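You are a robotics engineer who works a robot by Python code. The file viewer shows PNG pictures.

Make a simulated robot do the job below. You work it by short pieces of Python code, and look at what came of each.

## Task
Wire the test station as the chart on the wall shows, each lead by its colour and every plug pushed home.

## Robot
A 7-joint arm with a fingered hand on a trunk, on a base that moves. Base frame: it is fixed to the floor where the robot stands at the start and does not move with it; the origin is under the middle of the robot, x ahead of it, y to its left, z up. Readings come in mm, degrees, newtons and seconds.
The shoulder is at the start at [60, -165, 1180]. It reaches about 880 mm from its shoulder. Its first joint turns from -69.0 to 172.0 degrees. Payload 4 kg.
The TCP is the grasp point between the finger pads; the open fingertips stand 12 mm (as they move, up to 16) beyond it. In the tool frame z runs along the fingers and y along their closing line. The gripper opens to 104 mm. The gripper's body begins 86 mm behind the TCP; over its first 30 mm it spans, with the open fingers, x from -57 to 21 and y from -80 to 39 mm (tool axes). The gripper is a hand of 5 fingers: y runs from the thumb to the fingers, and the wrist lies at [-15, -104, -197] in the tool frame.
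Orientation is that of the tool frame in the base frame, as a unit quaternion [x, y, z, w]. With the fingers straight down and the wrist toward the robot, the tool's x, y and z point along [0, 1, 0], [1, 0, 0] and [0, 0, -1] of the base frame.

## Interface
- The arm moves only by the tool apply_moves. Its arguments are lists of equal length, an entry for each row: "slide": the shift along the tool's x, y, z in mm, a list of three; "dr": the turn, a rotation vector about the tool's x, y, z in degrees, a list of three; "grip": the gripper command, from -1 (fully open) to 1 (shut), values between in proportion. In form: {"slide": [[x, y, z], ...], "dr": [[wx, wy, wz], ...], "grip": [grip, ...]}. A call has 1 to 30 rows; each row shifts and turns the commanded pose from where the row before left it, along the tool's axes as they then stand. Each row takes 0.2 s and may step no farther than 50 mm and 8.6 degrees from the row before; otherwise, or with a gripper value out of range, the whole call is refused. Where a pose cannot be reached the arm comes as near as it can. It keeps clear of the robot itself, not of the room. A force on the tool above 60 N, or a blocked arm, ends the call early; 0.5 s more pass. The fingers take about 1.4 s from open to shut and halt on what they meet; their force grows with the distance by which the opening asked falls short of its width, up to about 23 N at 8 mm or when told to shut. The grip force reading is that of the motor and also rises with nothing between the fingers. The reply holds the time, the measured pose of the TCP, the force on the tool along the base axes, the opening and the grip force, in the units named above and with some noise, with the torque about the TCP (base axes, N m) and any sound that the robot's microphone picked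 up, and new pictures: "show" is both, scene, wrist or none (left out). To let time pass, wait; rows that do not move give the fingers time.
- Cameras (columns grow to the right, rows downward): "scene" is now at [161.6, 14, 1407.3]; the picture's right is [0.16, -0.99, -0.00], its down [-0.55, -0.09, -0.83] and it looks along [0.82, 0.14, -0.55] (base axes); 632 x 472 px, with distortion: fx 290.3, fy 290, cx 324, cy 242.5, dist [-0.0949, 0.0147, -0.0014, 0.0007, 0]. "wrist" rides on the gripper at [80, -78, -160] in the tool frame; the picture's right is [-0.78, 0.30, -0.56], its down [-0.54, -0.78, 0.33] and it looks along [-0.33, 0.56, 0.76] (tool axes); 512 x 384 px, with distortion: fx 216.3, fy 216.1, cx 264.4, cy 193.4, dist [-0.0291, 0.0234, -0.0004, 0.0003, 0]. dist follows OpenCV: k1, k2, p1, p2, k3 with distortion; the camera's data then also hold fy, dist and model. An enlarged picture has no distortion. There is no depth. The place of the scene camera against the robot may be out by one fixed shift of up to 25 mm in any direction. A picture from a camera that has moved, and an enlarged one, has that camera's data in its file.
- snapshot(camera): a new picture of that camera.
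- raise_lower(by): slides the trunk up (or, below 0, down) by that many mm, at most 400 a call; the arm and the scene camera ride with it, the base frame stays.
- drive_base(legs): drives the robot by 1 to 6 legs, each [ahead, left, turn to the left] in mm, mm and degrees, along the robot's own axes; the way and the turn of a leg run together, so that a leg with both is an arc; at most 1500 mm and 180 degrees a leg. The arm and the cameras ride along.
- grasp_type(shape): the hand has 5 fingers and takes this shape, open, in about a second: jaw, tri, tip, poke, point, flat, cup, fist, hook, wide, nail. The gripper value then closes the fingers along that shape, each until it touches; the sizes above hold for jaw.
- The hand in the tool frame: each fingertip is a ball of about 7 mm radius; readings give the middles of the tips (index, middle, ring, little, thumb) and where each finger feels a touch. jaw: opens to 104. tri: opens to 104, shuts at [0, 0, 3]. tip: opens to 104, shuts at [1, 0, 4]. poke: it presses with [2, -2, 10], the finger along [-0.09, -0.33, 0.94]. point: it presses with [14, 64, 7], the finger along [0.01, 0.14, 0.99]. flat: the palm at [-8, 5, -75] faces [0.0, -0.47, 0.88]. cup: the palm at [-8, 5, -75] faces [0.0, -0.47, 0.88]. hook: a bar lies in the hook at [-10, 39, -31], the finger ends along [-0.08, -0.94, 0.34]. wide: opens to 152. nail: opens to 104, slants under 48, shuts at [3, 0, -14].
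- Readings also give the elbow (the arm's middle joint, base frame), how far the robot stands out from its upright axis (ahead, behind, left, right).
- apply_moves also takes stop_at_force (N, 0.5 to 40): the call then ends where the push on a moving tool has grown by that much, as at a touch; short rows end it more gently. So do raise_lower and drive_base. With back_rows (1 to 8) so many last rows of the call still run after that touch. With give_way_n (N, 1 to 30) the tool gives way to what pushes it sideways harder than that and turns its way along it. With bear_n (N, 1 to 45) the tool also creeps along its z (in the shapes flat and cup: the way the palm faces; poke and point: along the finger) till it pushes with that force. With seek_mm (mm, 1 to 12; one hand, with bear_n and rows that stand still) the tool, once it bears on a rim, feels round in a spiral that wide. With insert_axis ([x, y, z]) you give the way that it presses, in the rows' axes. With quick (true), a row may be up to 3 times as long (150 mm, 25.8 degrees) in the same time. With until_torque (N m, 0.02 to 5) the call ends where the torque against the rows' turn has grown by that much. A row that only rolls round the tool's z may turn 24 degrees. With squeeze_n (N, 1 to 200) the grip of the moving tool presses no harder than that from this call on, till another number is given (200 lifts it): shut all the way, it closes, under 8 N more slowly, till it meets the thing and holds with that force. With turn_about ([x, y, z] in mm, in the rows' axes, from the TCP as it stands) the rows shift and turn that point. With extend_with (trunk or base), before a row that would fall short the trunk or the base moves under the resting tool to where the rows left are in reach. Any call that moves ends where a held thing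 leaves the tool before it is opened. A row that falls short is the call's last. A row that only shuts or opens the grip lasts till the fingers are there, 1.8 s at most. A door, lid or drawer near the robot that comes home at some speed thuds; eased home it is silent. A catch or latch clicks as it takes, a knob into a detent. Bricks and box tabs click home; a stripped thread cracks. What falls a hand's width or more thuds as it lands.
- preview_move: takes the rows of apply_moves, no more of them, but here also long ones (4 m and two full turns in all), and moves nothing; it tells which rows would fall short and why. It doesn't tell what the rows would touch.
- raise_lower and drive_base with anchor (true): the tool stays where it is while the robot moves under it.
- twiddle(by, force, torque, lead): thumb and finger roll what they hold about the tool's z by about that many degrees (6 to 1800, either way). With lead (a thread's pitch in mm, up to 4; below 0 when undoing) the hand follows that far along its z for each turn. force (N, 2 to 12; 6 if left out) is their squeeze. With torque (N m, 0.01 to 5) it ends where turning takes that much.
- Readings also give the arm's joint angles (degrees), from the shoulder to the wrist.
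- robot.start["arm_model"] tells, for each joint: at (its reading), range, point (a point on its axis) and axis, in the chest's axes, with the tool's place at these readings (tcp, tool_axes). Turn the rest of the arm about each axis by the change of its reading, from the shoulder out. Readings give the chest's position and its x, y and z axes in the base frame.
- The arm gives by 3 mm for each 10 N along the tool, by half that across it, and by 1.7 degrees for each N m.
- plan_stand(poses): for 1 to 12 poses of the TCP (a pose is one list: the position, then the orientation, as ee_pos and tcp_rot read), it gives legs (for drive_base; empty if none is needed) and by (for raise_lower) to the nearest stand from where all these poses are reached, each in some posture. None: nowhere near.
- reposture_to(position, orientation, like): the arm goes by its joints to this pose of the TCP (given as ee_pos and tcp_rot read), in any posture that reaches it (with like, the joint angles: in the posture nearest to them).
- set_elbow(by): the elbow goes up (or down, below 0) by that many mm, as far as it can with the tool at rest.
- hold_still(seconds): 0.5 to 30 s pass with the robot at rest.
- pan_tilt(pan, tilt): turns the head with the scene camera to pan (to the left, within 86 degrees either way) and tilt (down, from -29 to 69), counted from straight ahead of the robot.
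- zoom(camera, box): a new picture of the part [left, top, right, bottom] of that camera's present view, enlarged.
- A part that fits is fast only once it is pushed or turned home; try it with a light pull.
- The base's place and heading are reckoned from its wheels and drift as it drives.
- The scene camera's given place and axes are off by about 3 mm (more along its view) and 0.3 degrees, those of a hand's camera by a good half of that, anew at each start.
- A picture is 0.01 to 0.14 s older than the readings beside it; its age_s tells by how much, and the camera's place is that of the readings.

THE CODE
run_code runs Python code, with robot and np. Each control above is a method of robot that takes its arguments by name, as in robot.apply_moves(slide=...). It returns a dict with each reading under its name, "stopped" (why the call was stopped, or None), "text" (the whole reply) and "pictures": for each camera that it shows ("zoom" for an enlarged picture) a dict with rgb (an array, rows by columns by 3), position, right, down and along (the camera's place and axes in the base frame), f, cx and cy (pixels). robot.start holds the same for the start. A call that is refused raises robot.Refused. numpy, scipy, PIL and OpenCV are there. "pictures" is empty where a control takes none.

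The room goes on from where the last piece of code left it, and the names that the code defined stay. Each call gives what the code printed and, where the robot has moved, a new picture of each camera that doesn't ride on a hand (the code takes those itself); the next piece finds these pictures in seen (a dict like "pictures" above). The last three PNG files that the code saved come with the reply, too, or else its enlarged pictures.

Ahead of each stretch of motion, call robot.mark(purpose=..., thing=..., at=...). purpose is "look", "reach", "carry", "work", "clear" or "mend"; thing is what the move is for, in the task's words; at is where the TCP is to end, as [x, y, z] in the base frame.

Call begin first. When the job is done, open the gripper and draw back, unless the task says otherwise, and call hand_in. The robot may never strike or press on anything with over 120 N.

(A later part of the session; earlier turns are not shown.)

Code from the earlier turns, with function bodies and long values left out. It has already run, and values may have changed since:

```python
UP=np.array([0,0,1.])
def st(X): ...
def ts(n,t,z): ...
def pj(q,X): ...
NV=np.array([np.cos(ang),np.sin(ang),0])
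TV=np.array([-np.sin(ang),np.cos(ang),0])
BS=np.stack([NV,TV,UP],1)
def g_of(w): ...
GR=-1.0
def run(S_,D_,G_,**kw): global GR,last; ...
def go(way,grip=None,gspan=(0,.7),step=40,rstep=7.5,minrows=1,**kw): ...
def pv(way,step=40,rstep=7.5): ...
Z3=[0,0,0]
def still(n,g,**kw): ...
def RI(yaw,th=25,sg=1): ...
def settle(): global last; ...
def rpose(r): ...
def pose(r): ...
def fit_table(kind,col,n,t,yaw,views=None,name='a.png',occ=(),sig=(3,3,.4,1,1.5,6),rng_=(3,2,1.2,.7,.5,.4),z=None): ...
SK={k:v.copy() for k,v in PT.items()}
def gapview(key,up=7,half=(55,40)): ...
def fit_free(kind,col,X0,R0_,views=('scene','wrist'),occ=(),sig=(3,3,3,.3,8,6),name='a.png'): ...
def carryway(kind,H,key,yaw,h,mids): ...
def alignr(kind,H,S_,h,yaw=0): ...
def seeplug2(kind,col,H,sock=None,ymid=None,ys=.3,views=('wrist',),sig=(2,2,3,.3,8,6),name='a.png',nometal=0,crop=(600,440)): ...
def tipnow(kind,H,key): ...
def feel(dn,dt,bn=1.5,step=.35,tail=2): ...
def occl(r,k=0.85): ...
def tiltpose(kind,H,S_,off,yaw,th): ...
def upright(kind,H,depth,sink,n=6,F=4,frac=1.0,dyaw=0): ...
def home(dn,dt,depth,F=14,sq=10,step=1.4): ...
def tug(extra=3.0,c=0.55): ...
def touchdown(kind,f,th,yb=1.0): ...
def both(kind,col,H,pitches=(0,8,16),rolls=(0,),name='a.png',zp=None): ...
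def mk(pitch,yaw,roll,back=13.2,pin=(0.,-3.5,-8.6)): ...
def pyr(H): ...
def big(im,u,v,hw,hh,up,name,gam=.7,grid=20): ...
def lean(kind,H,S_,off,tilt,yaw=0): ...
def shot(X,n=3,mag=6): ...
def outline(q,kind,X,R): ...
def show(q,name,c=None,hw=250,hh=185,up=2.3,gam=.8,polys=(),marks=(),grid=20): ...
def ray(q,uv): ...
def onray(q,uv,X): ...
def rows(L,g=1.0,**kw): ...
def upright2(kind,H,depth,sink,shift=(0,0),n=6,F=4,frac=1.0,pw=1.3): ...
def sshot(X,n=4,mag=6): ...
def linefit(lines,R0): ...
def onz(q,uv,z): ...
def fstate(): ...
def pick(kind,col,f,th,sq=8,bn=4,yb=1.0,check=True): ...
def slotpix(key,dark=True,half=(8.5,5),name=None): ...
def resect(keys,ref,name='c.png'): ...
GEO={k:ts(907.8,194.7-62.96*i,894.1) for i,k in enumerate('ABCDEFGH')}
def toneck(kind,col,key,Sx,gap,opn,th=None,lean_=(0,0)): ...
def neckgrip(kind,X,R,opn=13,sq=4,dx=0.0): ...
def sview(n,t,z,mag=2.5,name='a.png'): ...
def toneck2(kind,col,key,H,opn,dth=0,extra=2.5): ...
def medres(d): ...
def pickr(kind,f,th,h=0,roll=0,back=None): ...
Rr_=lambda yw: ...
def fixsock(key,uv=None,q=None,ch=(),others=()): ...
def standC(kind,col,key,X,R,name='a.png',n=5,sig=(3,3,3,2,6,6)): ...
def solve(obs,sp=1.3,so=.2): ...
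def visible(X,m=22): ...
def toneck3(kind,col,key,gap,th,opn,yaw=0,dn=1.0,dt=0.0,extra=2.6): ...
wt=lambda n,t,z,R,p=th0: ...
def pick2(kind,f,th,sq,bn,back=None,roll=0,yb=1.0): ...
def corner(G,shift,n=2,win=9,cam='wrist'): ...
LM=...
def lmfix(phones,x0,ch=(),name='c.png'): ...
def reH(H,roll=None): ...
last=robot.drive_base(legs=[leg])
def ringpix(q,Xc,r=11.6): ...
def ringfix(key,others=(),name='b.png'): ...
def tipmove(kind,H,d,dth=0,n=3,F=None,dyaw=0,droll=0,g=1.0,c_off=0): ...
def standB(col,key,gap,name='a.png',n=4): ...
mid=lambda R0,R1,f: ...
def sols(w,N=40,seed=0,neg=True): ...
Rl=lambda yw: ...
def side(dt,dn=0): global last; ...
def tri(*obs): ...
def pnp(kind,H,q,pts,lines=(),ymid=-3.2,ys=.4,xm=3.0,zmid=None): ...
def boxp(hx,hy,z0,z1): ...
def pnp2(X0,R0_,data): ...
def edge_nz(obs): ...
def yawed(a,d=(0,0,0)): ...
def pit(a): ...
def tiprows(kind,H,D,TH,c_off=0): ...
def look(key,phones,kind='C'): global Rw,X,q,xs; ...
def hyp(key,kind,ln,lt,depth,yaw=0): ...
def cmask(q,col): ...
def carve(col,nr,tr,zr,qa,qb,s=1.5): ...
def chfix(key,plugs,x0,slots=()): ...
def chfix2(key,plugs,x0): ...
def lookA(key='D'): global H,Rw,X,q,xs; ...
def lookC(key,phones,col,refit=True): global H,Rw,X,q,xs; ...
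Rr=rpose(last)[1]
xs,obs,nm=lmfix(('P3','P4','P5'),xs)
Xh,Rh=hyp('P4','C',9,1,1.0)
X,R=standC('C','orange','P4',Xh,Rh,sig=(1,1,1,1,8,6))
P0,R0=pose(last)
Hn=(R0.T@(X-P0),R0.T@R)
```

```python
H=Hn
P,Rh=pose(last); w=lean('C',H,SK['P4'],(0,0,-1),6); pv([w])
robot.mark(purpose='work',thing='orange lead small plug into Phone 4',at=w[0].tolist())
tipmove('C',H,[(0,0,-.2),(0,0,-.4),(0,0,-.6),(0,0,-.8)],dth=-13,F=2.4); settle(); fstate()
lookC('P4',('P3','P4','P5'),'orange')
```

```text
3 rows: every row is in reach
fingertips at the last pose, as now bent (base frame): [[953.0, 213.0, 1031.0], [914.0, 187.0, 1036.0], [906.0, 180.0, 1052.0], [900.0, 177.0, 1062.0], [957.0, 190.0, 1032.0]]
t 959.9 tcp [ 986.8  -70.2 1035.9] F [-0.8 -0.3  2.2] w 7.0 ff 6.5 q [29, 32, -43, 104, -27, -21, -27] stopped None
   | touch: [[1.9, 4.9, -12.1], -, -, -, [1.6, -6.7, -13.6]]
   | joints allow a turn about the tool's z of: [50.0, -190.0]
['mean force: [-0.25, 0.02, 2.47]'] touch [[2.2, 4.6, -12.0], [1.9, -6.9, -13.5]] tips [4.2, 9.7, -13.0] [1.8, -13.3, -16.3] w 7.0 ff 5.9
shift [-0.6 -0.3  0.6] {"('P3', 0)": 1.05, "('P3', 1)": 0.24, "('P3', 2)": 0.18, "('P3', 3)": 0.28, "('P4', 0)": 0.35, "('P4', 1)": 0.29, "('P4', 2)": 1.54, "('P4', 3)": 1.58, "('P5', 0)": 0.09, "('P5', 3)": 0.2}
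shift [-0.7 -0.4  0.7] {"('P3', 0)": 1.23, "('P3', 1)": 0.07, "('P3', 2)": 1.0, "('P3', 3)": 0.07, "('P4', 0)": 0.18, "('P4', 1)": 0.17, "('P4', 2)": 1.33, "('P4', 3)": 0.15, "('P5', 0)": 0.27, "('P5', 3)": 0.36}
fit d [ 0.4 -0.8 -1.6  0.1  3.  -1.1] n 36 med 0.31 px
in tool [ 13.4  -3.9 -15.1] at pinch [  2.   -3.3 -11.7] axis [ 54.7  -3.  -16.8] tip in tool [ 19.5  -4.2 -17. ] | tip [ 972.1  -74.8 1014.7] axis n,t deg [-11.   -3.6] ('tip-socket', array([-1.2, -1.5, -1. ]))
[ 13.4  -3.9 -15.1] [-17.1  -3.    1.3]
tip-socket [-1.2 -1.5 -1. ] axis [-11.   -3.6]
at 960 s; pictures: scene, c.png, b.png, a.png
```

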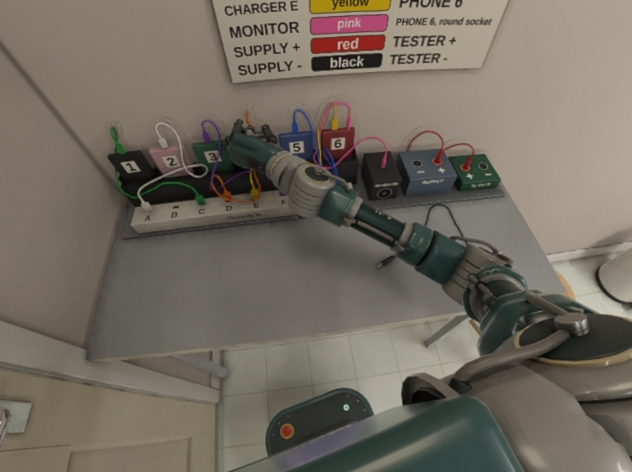

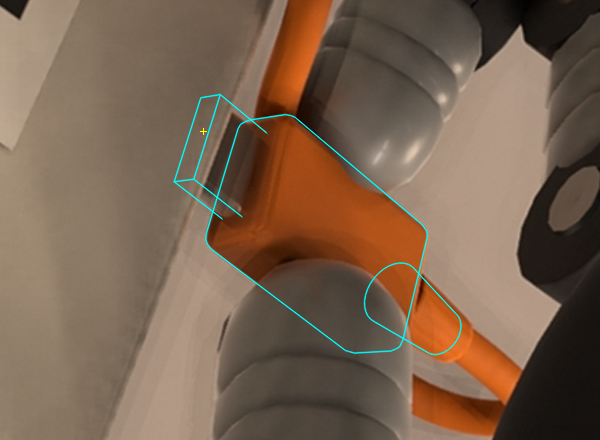

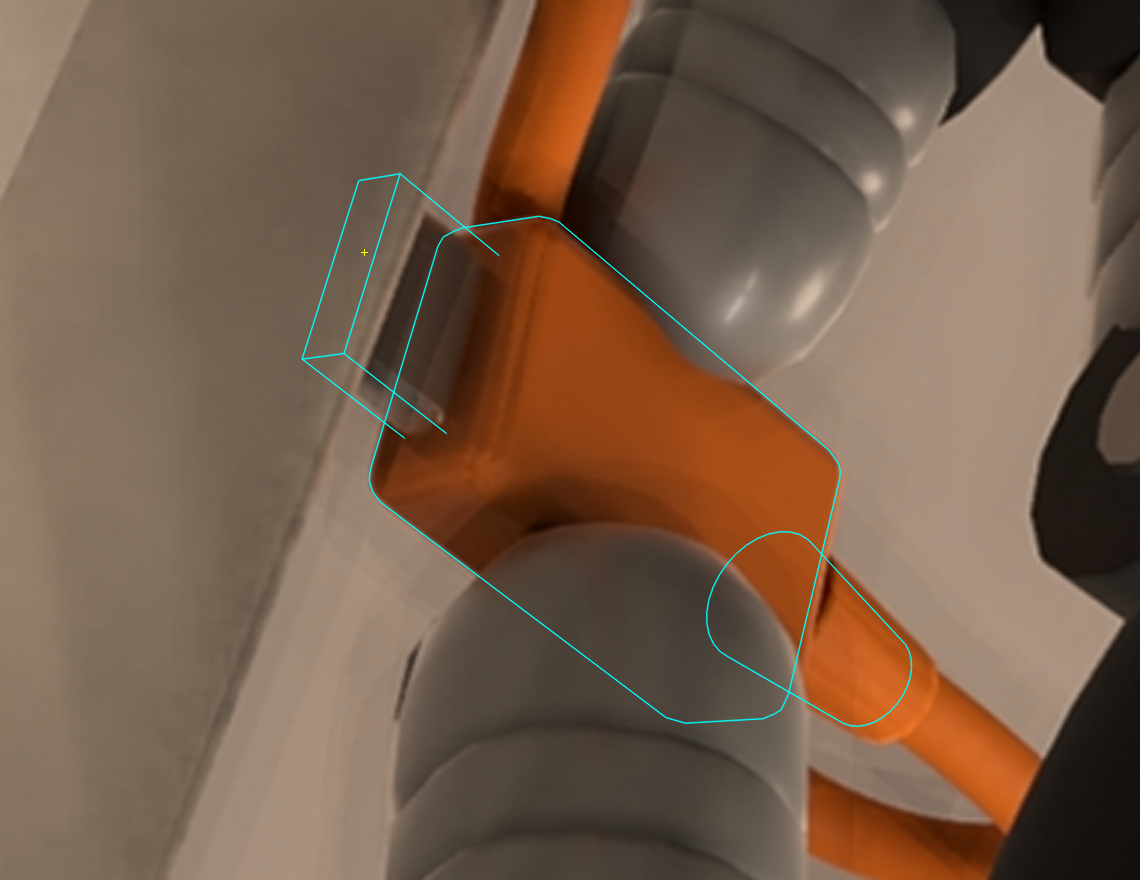

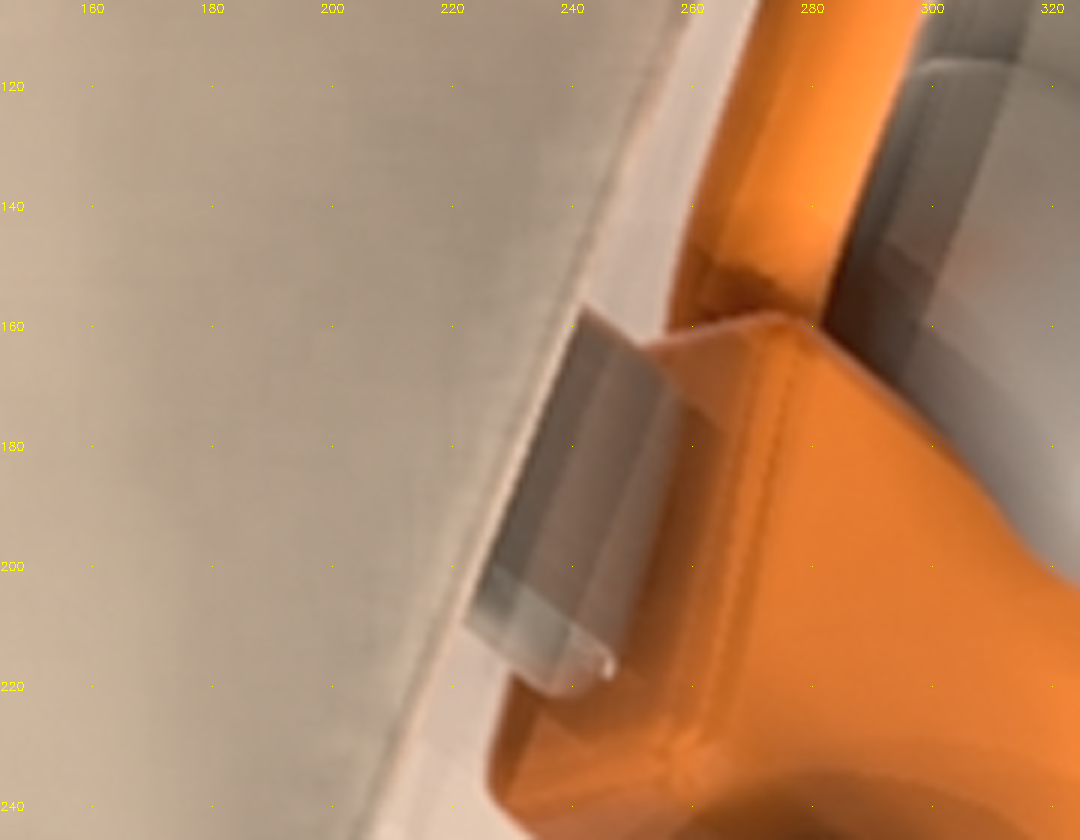

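```python
rows([(-.9,-.2,.1),(-.9,-.2,0),(-.8,-.1,-.1)]); 
rows([(0,0,0),(0,0,0),(0,0,-.6),(0,0,-.6),(0,0,-.6),(0,0,-.6)],squeeze_n=12,stop_at_force=3.2); settle(); fstate()
xs,obs,nm=lmfix(('P3','P4','P5'),xs); xs,obs,nm=lmfix(('P3','P4','P5'),xs); SK['P4']=GEO['P4']+xs+ts(.3,-.5,0)
Xh,Rh=hyp('P4','C',2,1,1.6)
X,R=standC('C','orange','P4',Xh,Rh,sig=(1,1,1,1,8,6))
P0,R0=pose(last); Hn=(R0.T@(X-P0),R0.T@R); print(Hn[0],pyr(Hn),'at pinch',Hn[0]+Hn[1][:,0]*(2.4-Hn[0][0])/Hn[1][0,0])
```

```text
t 961.2 tcp [ 984.4  -71.2 1035.2] F [0.7 1.1 2.2] w 7.1 ff 5.7 q [28, 32, -43, 104, -27, -21, -27] stopped None
   | touch: [[2.2, 4.9, -12.4], -, -, -, [0.7, -7.2, -13.3]]
   | joints allow a turn about the tool's z of: [50.0, -190.0]
t 962.6 tcp [ 983.5  -70.4 1034.6] F [0.3 0.4 4.7] w 5.7 ff 11.6 q [28, 32, -43, 104, -27, -21, -27] stopped None
   | touch: [[0.7, 4.8, -9.9], -, -, -, [-0.1, -7.6, -11.0]]
   | joints allow a turn about the tool's z of: [50.0, -190.0]
['mean force: [-0.46, 0.8, 4.6]'] touch [[0.6, 4.8, -10.8], [0.1, -7.0, -10.6]] tips [3.2, 9.4, -11.8] [1.3, -13.4, -14.9] w 5.7 ff 11.9
shift [-1.6  0.3  0.4] {"('P3', 0)": 1.46, "('P3', 1)": 0.03, "('P3', 2)": 1.12, "('P3', 3)": 0.02, "('P4', 0)": 0.15, "('P4', 1)": 0.14, "('P4', 2)": 1.59, "('P4', 3)": 1.05, "('P5', 0)": 0.2, "('P5', 3)": 0.3}
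shift [-1.6  0.3  0.5] {"('P3', 0)": 1.52, "('P3', 1)": 0.05, "('P3', 2)": 2.71, "('P3', 3)": 0.02, "('P4', 0)": 0.18, "('P4', 1)": 0.16, "('P4', 2)": 1.54, "('P4', 3)": 0.03, "('P5', 0)": 0.23, "('P5', 3)": 0.35}
fit d [-0.9 -0.3  0.1  0.5  1.1 -0.6] n 43 med 0.33 px
P4 tip [-0.  -0.4 -0.7] axis n,t [-3.1 -1.6] yaw -0.4 | neck-socket [ 1.8  0.5 33.7] neck-NK in tool [-17.7   0.4   5.8]
[ 12.3  -2.8 -11.7] [-9.1 -1.1  0.6] at pinch [  2.4  -2.7 -10.1]
at 963 s; pictures: scene, c.png, a.png
```

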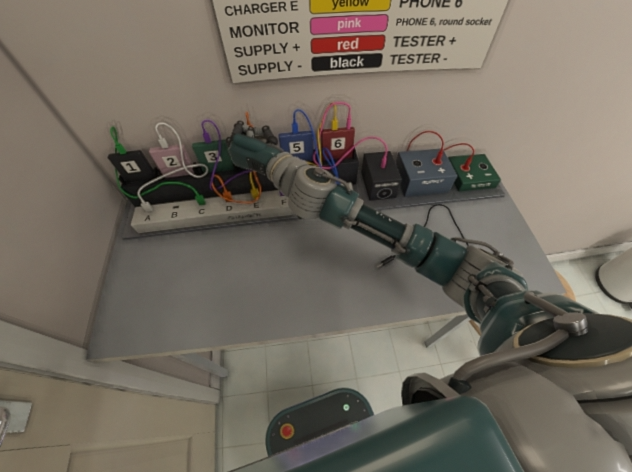

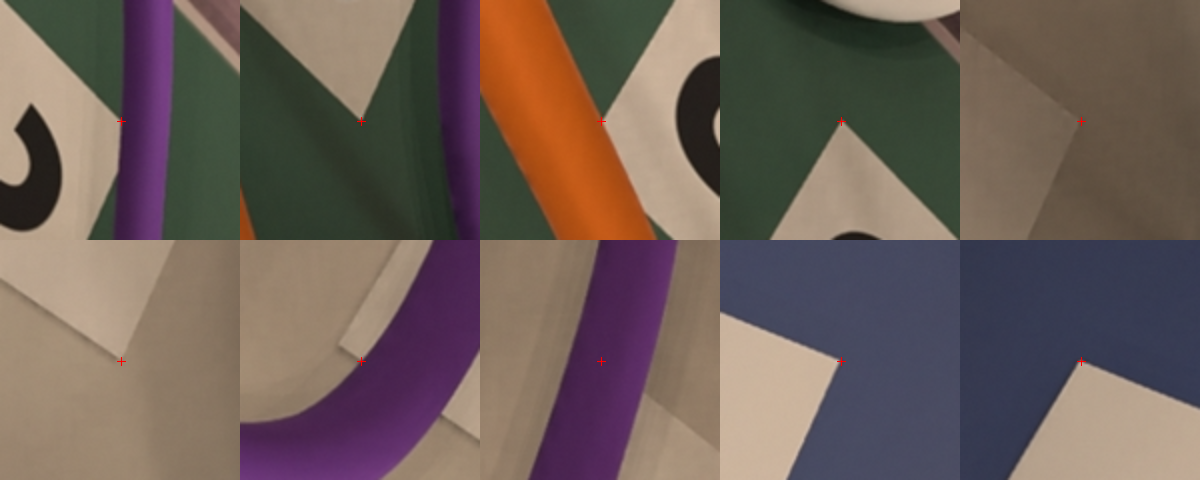

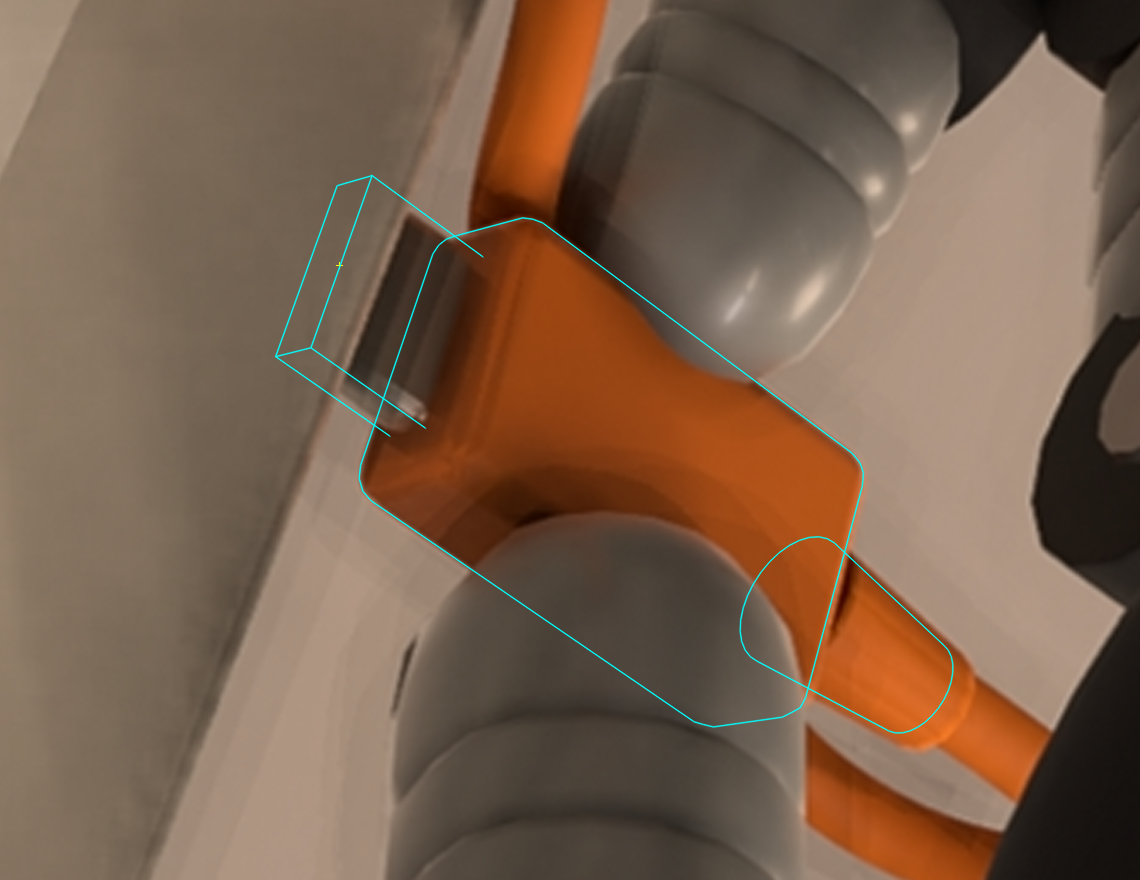

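```python
rows([(-.4,-.1,-.8),(-.4,-.1,-.8),(-.2,0,-.8),(-.1,0,-.8),(0,0,-.8)],squeeze_n=13,stop_at_force=4.8); settle(); fstate()
xs,obs,nm=lmfix(('P3','P4','P5'),xs); xs,obs,nm=lmfix(('P3','P4','P5'),xs); SK['P4']=GEO['P4']+xs+ts(.3,-.5,0)
Xh,Rh=hyp('P4','C',2,1,2.2)
X,R=standC('C','orange','P4',Xh,Rh,sig=(2,1,1,1,8,6))
P0,R0=pose(last); Hn=(R0.T@(X-P0),R0.T@R); print(Hn[0],pyr(Hn),'at pinch',Hn[0]+Hn[1][:,0]*(2.4-Hn[0][0])/Hn[1][0,0])
```

```text
t 964.2 tcp [ 984.2  -71.6 1034.5] F [-1.1 -0.8  0.6] w 4.9 ff 12.9 q [28, 32, -43, 104, -27, -21, -27] stopped stopped in row 3: the force on the tool changed by as much as was asked; the commanded pose now lies on the row's line, as far along as the tool got
   | touch: [[4.0, 4.1, -10.6], -, -, -, [2.0, -8.4, -12.6]]
   | joints allow a turn about the tool's z of: [50.0, -190.0]
   | stopped in row 3: the force on the tool changed by as much as was asked; the commanded pose now lies on the row's line, as far along as the tool got
['mean force: [-0.4, -0.59, 0.33]'] touch [[0.9, 3.1, -9.9], [2.1, -8.1, -8.4]] tips [4.1, 8.5, -12.9] [2.3, -12.7, -14.2] w 3.6 ff 9.4
shift [-0.7 -0.9  0.6] {"('P3', 0)": 1.64, "('P3', 1)": 0.03, "('P3', 2)": 0.03, "('P3', 3)": 0.02, "('P4', 0)": 0.13, "('P4', 1)": 0.14, "('P4', 2)": 1.3, "('P4', 3)": 1.49, "('P5', 0)": 0.2, "('P5', 3)": 0.27}
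shift [-0.7 -0.9  0.6] {"('P3', 0)": 1.68, "('P3', 1)": 0.05, "('P3', 2)": 0.01, "('P3', 3)": 0.03, "('P4', 0)": 0.22, "('P4', 1)": 0.17, "('P4', 2)": 1.3, "('P4', 3)": 0.01, "('P5', 0)": 0.2, "('P5', 3)": 0.28}
fit d [-1.9 -5.1 -0.8  0.1 -7.7 -4.9] n 48 med 0.89 px
P4 tip [ 0.1 -5.6 -0.2] axis n,t [ 5.7 -5.9] yaw -0.2 | neck-socket [-3.4 -2.1 33.9] neck-NK in tool [-18.1  -2.2   0.5]
[ 12.2  -7.5 -12.5] [-0.1 -5.2 -0.2] at pinch [  2.4  -6.6 -12.5]
at 965 s; pictures: scene, c.png, a.png
```

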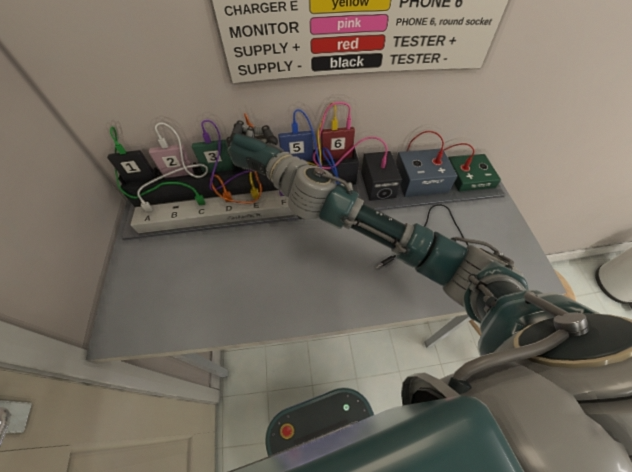

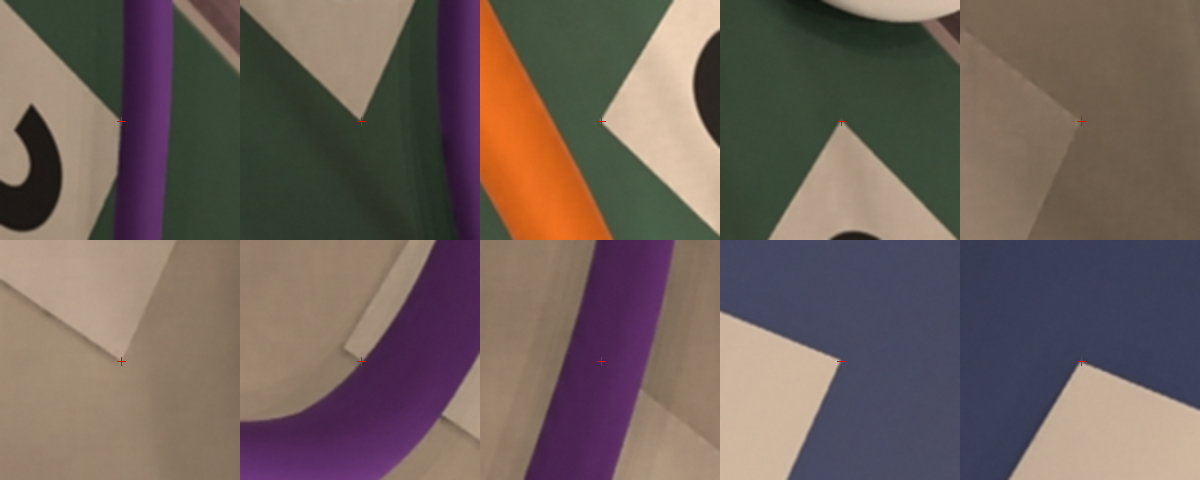

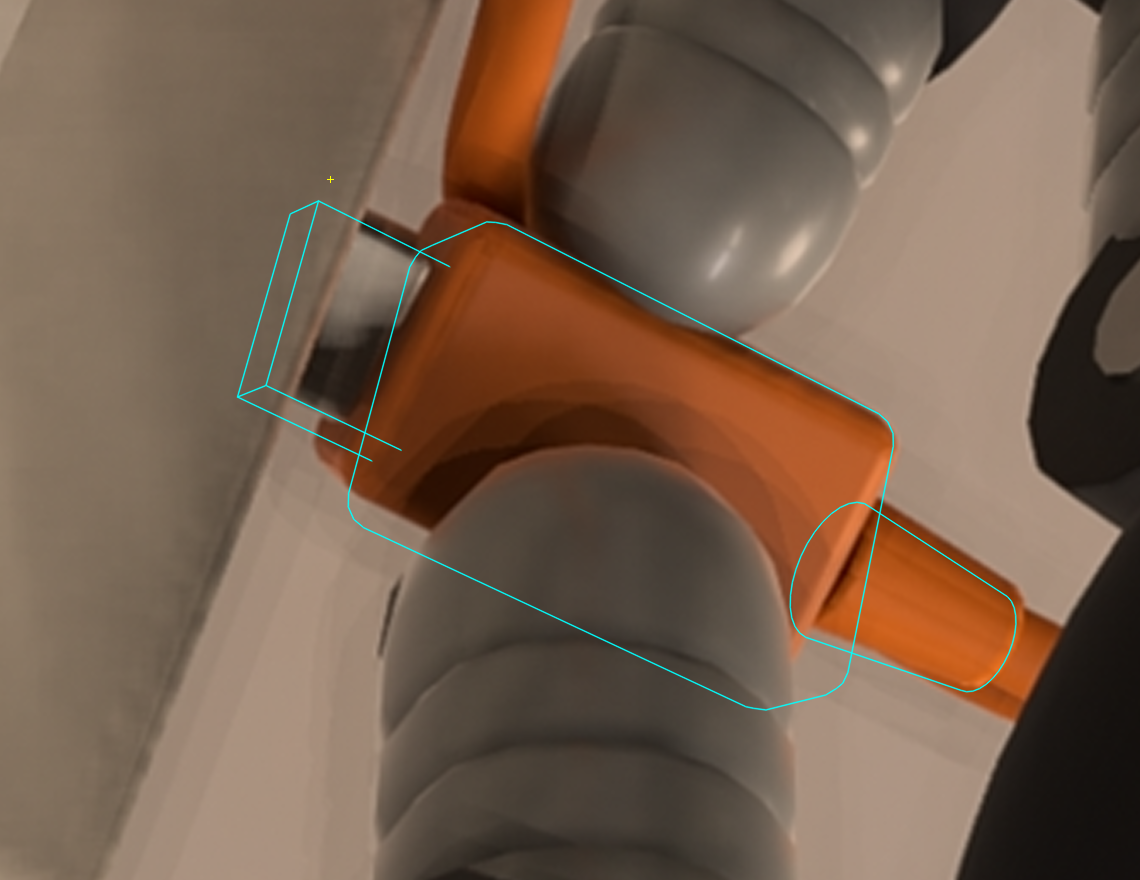

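```python
P0,R0=pose(last); c0=P0+R0@np.array([6,-4,-10.])
q=shot(c0,n=6); show(q,'a.png',hw=190,hh=150,up=3,grid=20)
qs=sshot(c0,n=6); show(qs,'b.png',hw=130,hh=110,up=4,grid=20,marks=[SK['P4']])
show(shot(c0,n=1,mag=2.5),'c.png',grid=0)
print(last['fingertips'],last.get('touch'))
```

```text
[[4.1, 8.5, -12.9], [-7.3, -2.0, -58.6], [-25.9, -3.6, -64.5], [-37.4, -6.7, -70.6], [2.3, -12.7, -14.2]] [[0.9, 3.1, -9.9], None, None, None, [2.1, -8.1, -8.4]]
at 965 s; pictures: a.png, b.png, c.png
```

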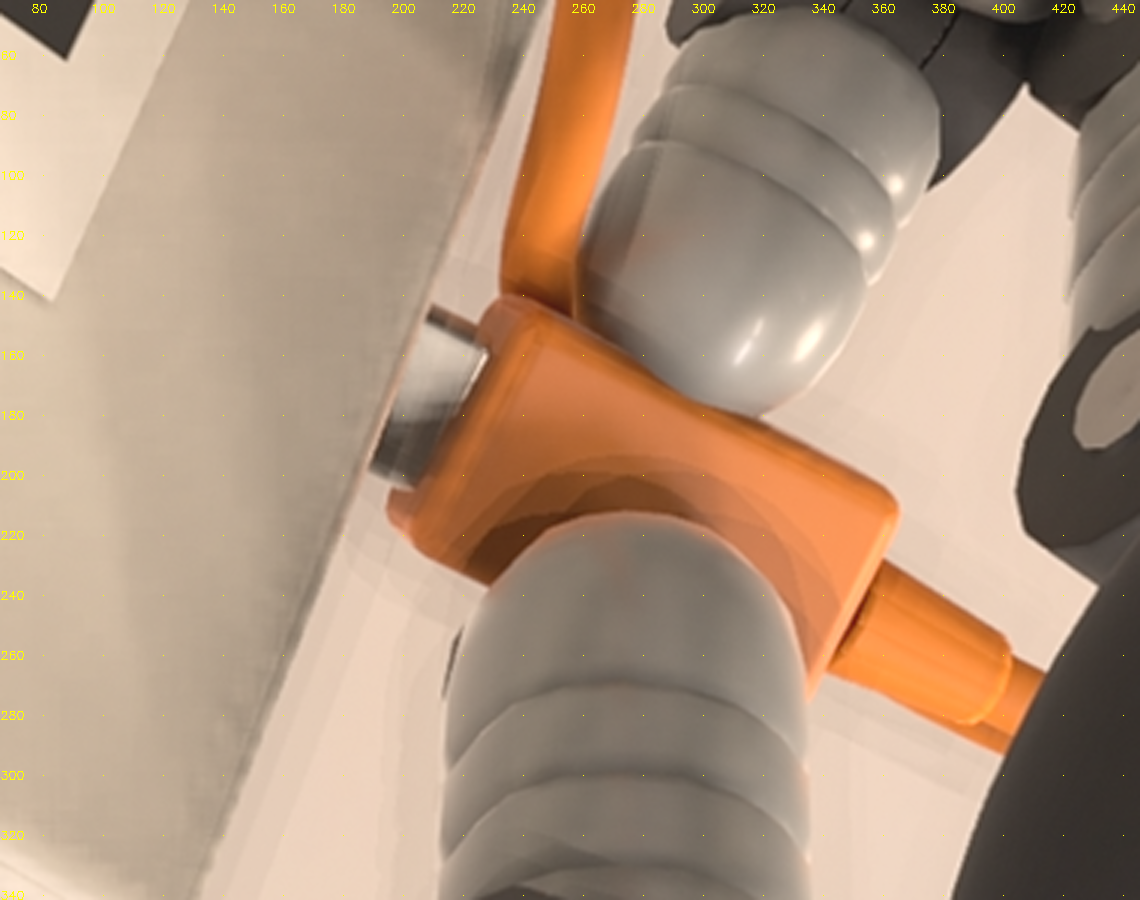

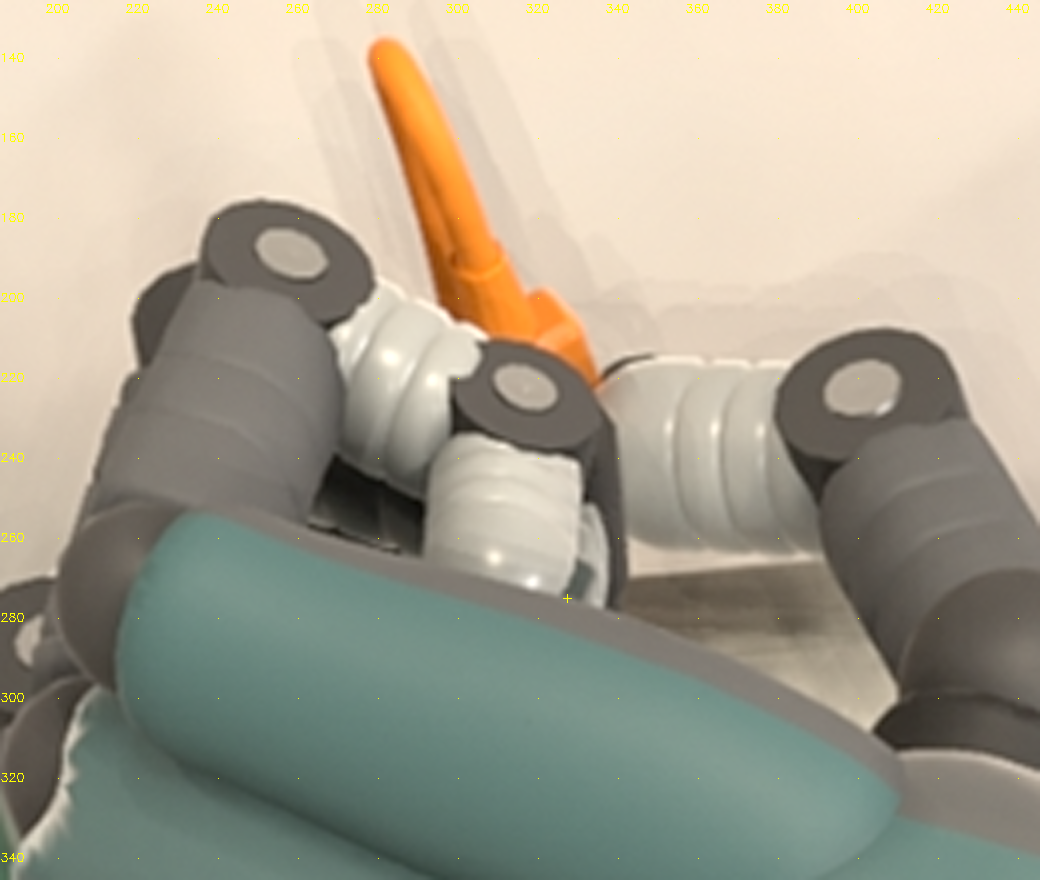

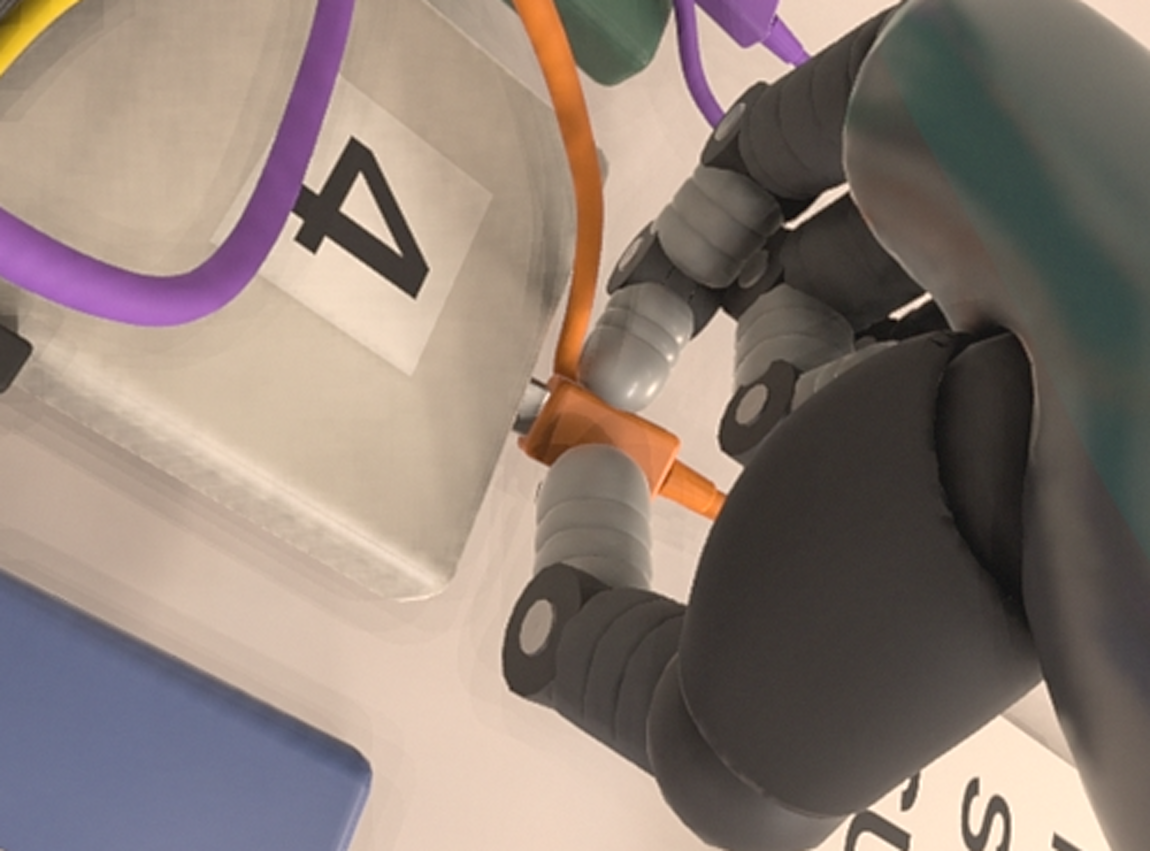

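```python
P,R=pose(last); Rh=RI(0,22)
way=[(P+ts(-2,0,7),R),(P+ts(-22,4,16),mid(R,Rh,.25)),(P+ts(-75,15,14),mid(R,Rh,.7)),(ts(845,-35,1025),Rh)]
pv(way)
robot.mark(purpose='mend',thing='set orange small plug down to regrip',at=ts(700,20,850).tolist())
go(way,step=14,rstep=4,squeeze_n=5.5); settle(); fstate()
P0,R0=pose(last); c0=P0+R0@np.array([6,-4,-10.])
show(shot(c0,n=2),'a.png',hw=190,hh=150,up=2.4,grid=0)
sview(930,-30,960,2.6,'b.png')
```

```text
6 rows: every row is in reach
fingertips at the last pose, as now bent (base frame): [[807.0, 206.0, 1027.0], [773.0, 185.0, 1055.0], [774.0, 184.0, 1074.0], [774.0, 181.0, 1086.0], [812.0, 185.0, 1029.0]]
t 967.6 tcp [ 844.5  -35.6 1025.6] F [-0.5  0.7  0.1] w 3.9 ff 3.7 q [35, 34, -55, 130, 0, -60, -27] stopped None
   | touch: [[2.1, 3.2, -9.4], -, -, -, [3.1, -8.5, -7.0]]
   | joints allow a turn about the tool's z of: [70.0, -220.0]
   rows 12 err [-0.5 -0.6  0.6] [ 0.1 -0.2  0.1]
['mean force: [0.05, -0.07, -0.11]'] touch [[2.4, 3.1, -10.3], [3.0, -9.3, -6.8]] tips [4.1, 8.5, -12.9] [2.3, -12.7, -14.2] w 3.9 ff 3.6
at 968 s; pictures: scene, a.png, b.png
```

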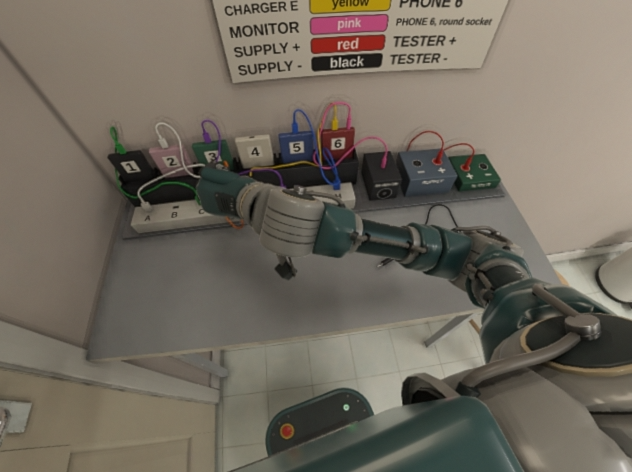

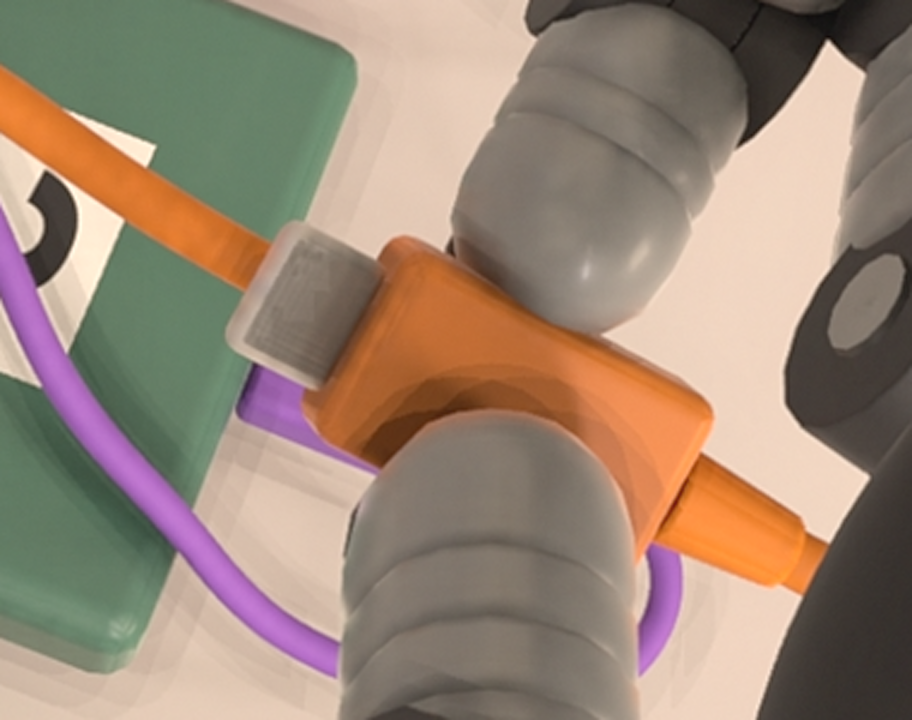

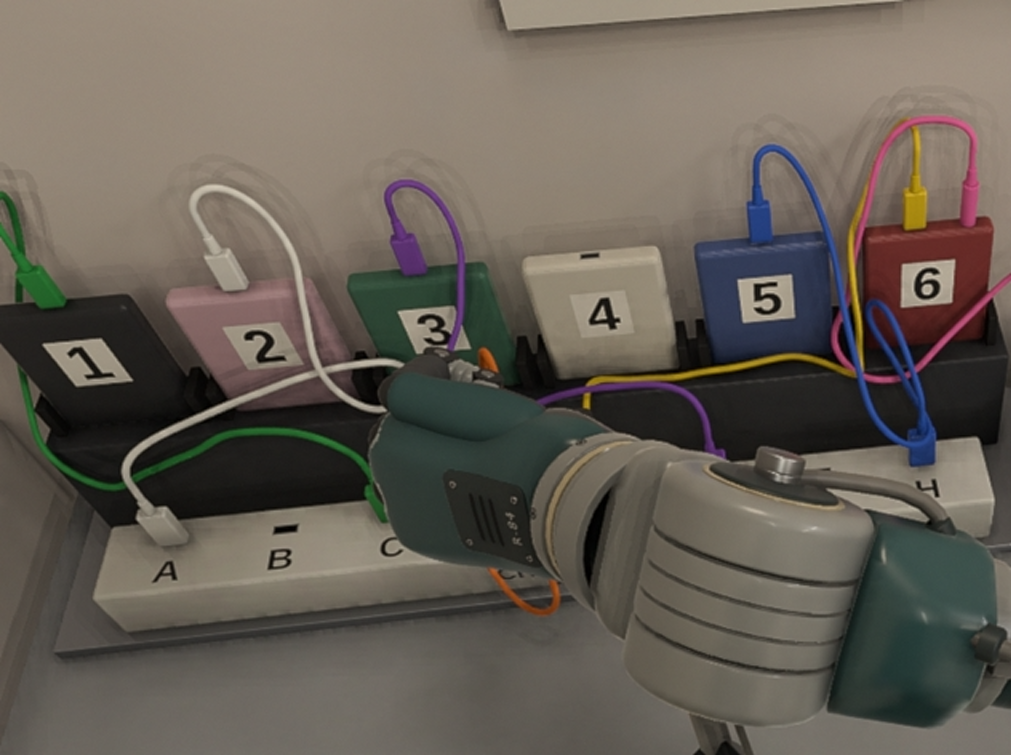

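```python
qs=sshot(GEO['P4']-UP*14,n=8)
an=np.linspace(0,2*np.pi,40); S_=GEO['P4']
slot=np.array([S_+TV*(np.sign(np.cos(a))*3.0+1.35*np.cos(a))+NV*1.35*np.sin(a) for a in an])
show(qs,'a.png',c=pj(qs,S_-UP*14),hw=110,hh=95,up=5,grid=20,marks=[S_]+[LM[('P4',i)] for i in range(4)],gam=1.2)
show(qs,'b.png',c=pj(qs,S_),hw=30,hh=22,up=16,grid=5,gam=1.2)
for i in range(4): print(st(LM[('P4',i)]-GEO['P4']),st(LM[('P2',i)]-GEO['P2']),st(LM[('P3',i)]-GEO['P3']),st(LM[('P5',i)]-GEO['P5']))
print([st(GEO[k]) for k in ('P1','P2','P3','P4','P5','P6')])
```

```text
[ -7.   15.1 -18.5] [ -7.   15.1 -18.5] [ -7.   15.1 -18.5] [ -7.   15.1 -18.5]
[ -7.  -14.9 -18.5] [ -7.  -14.9 -18.5] [ -7.  -14.9 -18.5] [ -7.  -14.9 -18.5]
[ -7.  -14.9 -48.5] [ -7.  -14.9 -48.5] [ -7.  -14.9 -48.5] [ -7.  -14.9 -48.5]
[ -7.   15.1 -48.5] [ -7.   15.1 -48.5] [ -7.   15.1 -48.5] [ -7.   15.1 -48.5]
Traceback (most recent call last):
  File "code501", line 7, in <module>
    print([st(GEO[k]) for k in ('P1','P2','P3','P4','P5','P6')])
              ~~~^^^
KeyError: 'P6'
at 968 s; pictures: a.png, b.png
```

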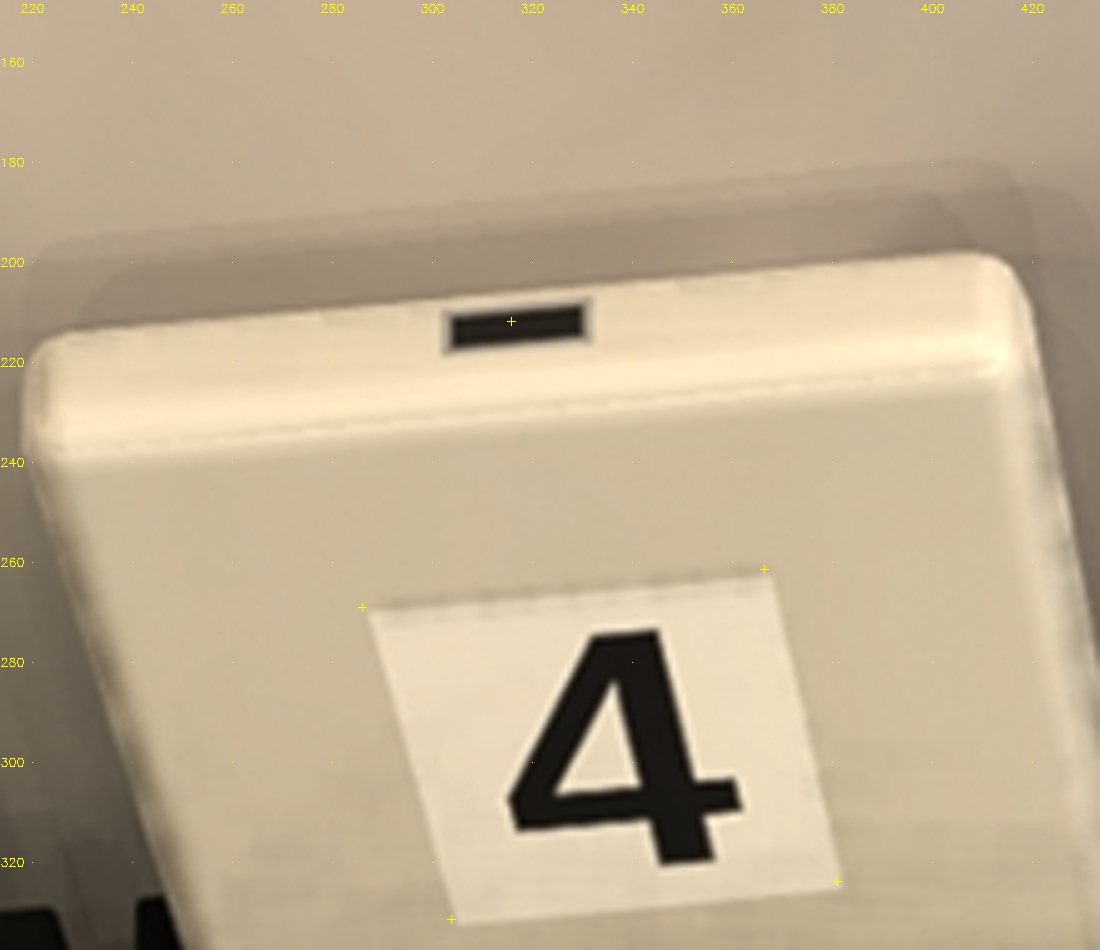

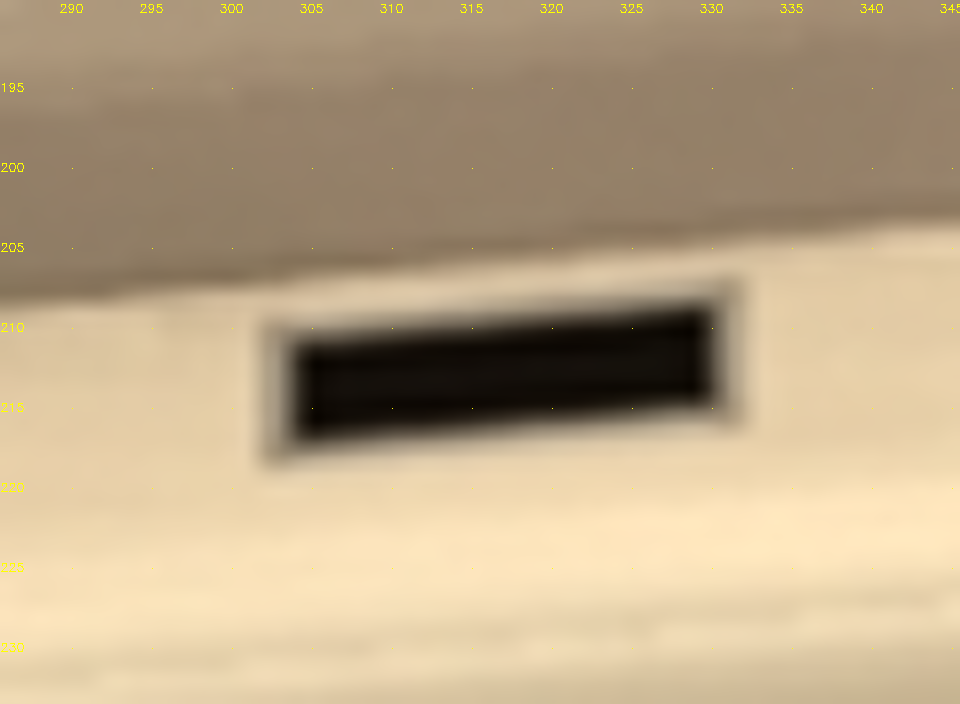

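```python
P,R=pose(last)
w=pickr('C',(660,42,168),5,13,0,14.5)
way=[(ts(770,0,985),mid(R,w[1],.45)),(ts(700,30,915),mid(R,w[1],.9)),w]
pv(way)
robot.mark(purpose='mend',thing='set orange small plug down to regrip',at=w[0].tolist())
go(way,step=24,rstep=6); fstate()
if last.get('touch'):
    rows([(0,0,-1.7)]*6,stop_at_force=1.6); fstate()
P0,R0=pose(last); c0=P0+R0@np.array([6,-4,-10.]); print(st(c0))
show(shot(c0,n=2,mag=4),'a.png',grid=0)
```

```text
11 rows: every row is in reach
fingertips at the last pose, as now bent (base frame): [[634.0, 237.0, 871.0], [651.0, 226.0, 911.0], [669.0, 226.0, 918.0], [681.0, 225.0, 922.0], [638.0, 216.0, 871.0]]
t 971.4 tcp [675.9  42.1 856.9] F [ 0.1  1.2 -0.8] w 3.4 ff 4.2 q [22, 15, -48, 113, 39, -79, -6] stopped None
   | touch: [[2.6, 3.0, -10.0], -, -, -, [1.8, -10.1, -7.3]]
   | joints allow a turn about the tool's z of: [90.0, -190.0]
   rows 14 err [ 0.2  1.2 -0. ] [0.4 0.2 0. ]
[] touch [[2.6, 3.0, -10.0], [1.8, -10.1, -7.3]] tips [4.1, 8.5, -12.9] [2.3, -12.7, -14.2] w 3.4 ff 4.2
t 973.4 tcp [676.7  43.5 847.5] F [-0.2 -0.8  0.8] w 4.0 ff 4.0 q [22, 15, -48, 112, 38, -78, -7] stopped stopped in row 6: the force on the tool changed by as much as was asked; the commanded pose now lies on the row's line, as far along as the tool got
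   | touch: [[3.0, 2.3, -10.0], -, -, -, [2.3, -8.4, -7.0]]
   | joints allow a turn about the tool's z of: [90.0, -190.0]
   | stopped in row 6: the force on the tool changed by as much as was asked; the commanded pose now lies on the row's line, as far along as the tool got
[] touch [[3.0, 2.3, -10.0], [2.3, -8.4, -7.0]] tips [4.1, 8.5, -12.9] [2.3, -12.7, -14.2] w 4.0 ff 4.0
[670.9  40.5 857.9]
at 973 s; pictures: scene, a.png
```

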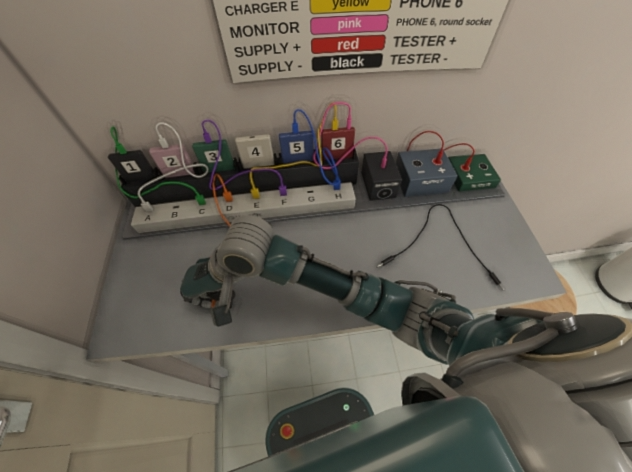

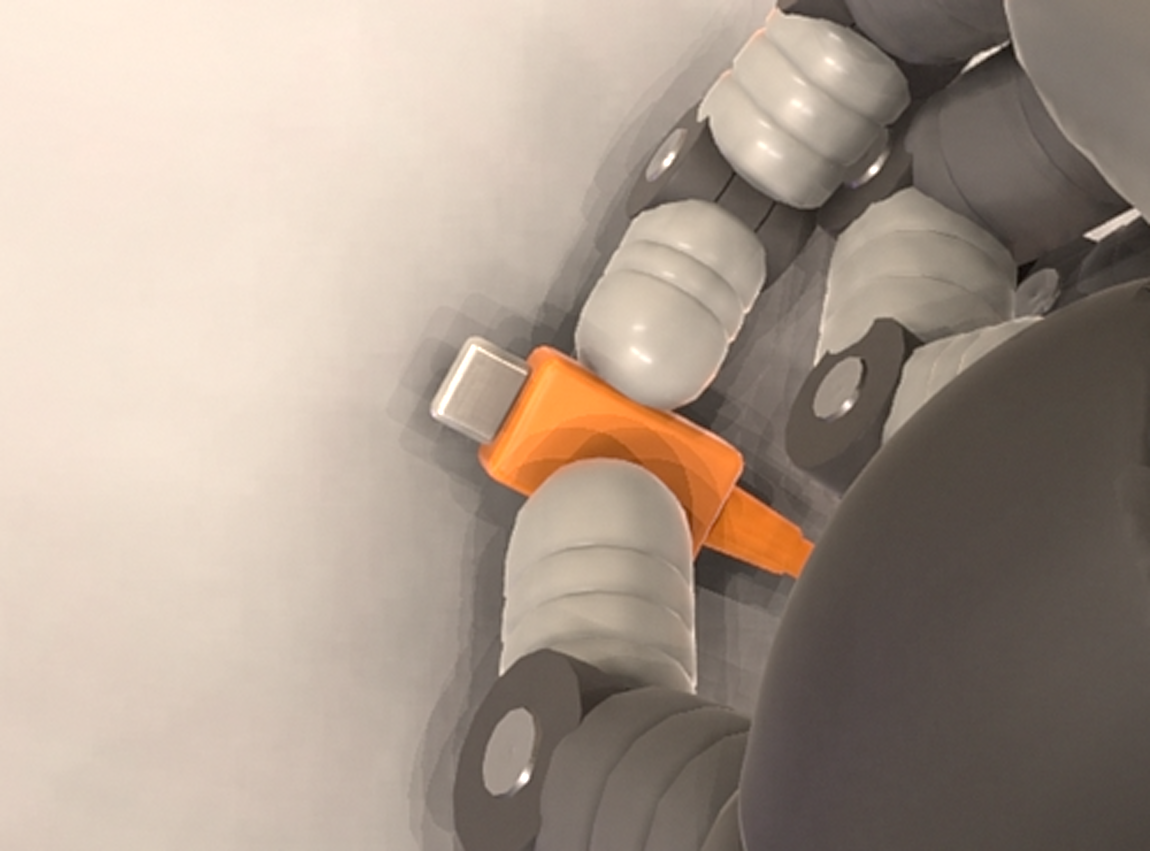

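```python
Rr=rpose(last)[1]
run([Z3,Rr.T@(UP*2)],[Z3]*2,[g_of(21)]*2); settle()
P0,R0=pose(last); c0=P0+R0@np.array([6,-4,-7.])
show(shot(c0,n=2,mag=4),'b.png',grid=0)
fC=fit_table('C','orange',661,44,168,views=['wrist'],occ=occl(last),name='a.png',rng_=(5,3,2,1.2,.7,.5,.4),sig=(4,4,.4,1,1.5,12))
sview(850,10,900,2.6,'c.png')
```

```text
t 975.1 tcp [676.6  41.5 848.3] F [-0.6 -0.9  1.3] w 21.9 ff 0.1 q [22, 15, -48, 113, 39, -78, -7] stopped None
   | joints allow a turn about the tool's z of: [90.0, -190.0]
fit d [ -0.8 -11.7   0.   -0.   -0.5 -34.7] n 35 med 1.49 px
orange C [664.2  55.3 854.6] yaw 133.3 pitch 0.5 roll 0.1
at 976 s; pictures: scene, b.png, a.png, c.png
```

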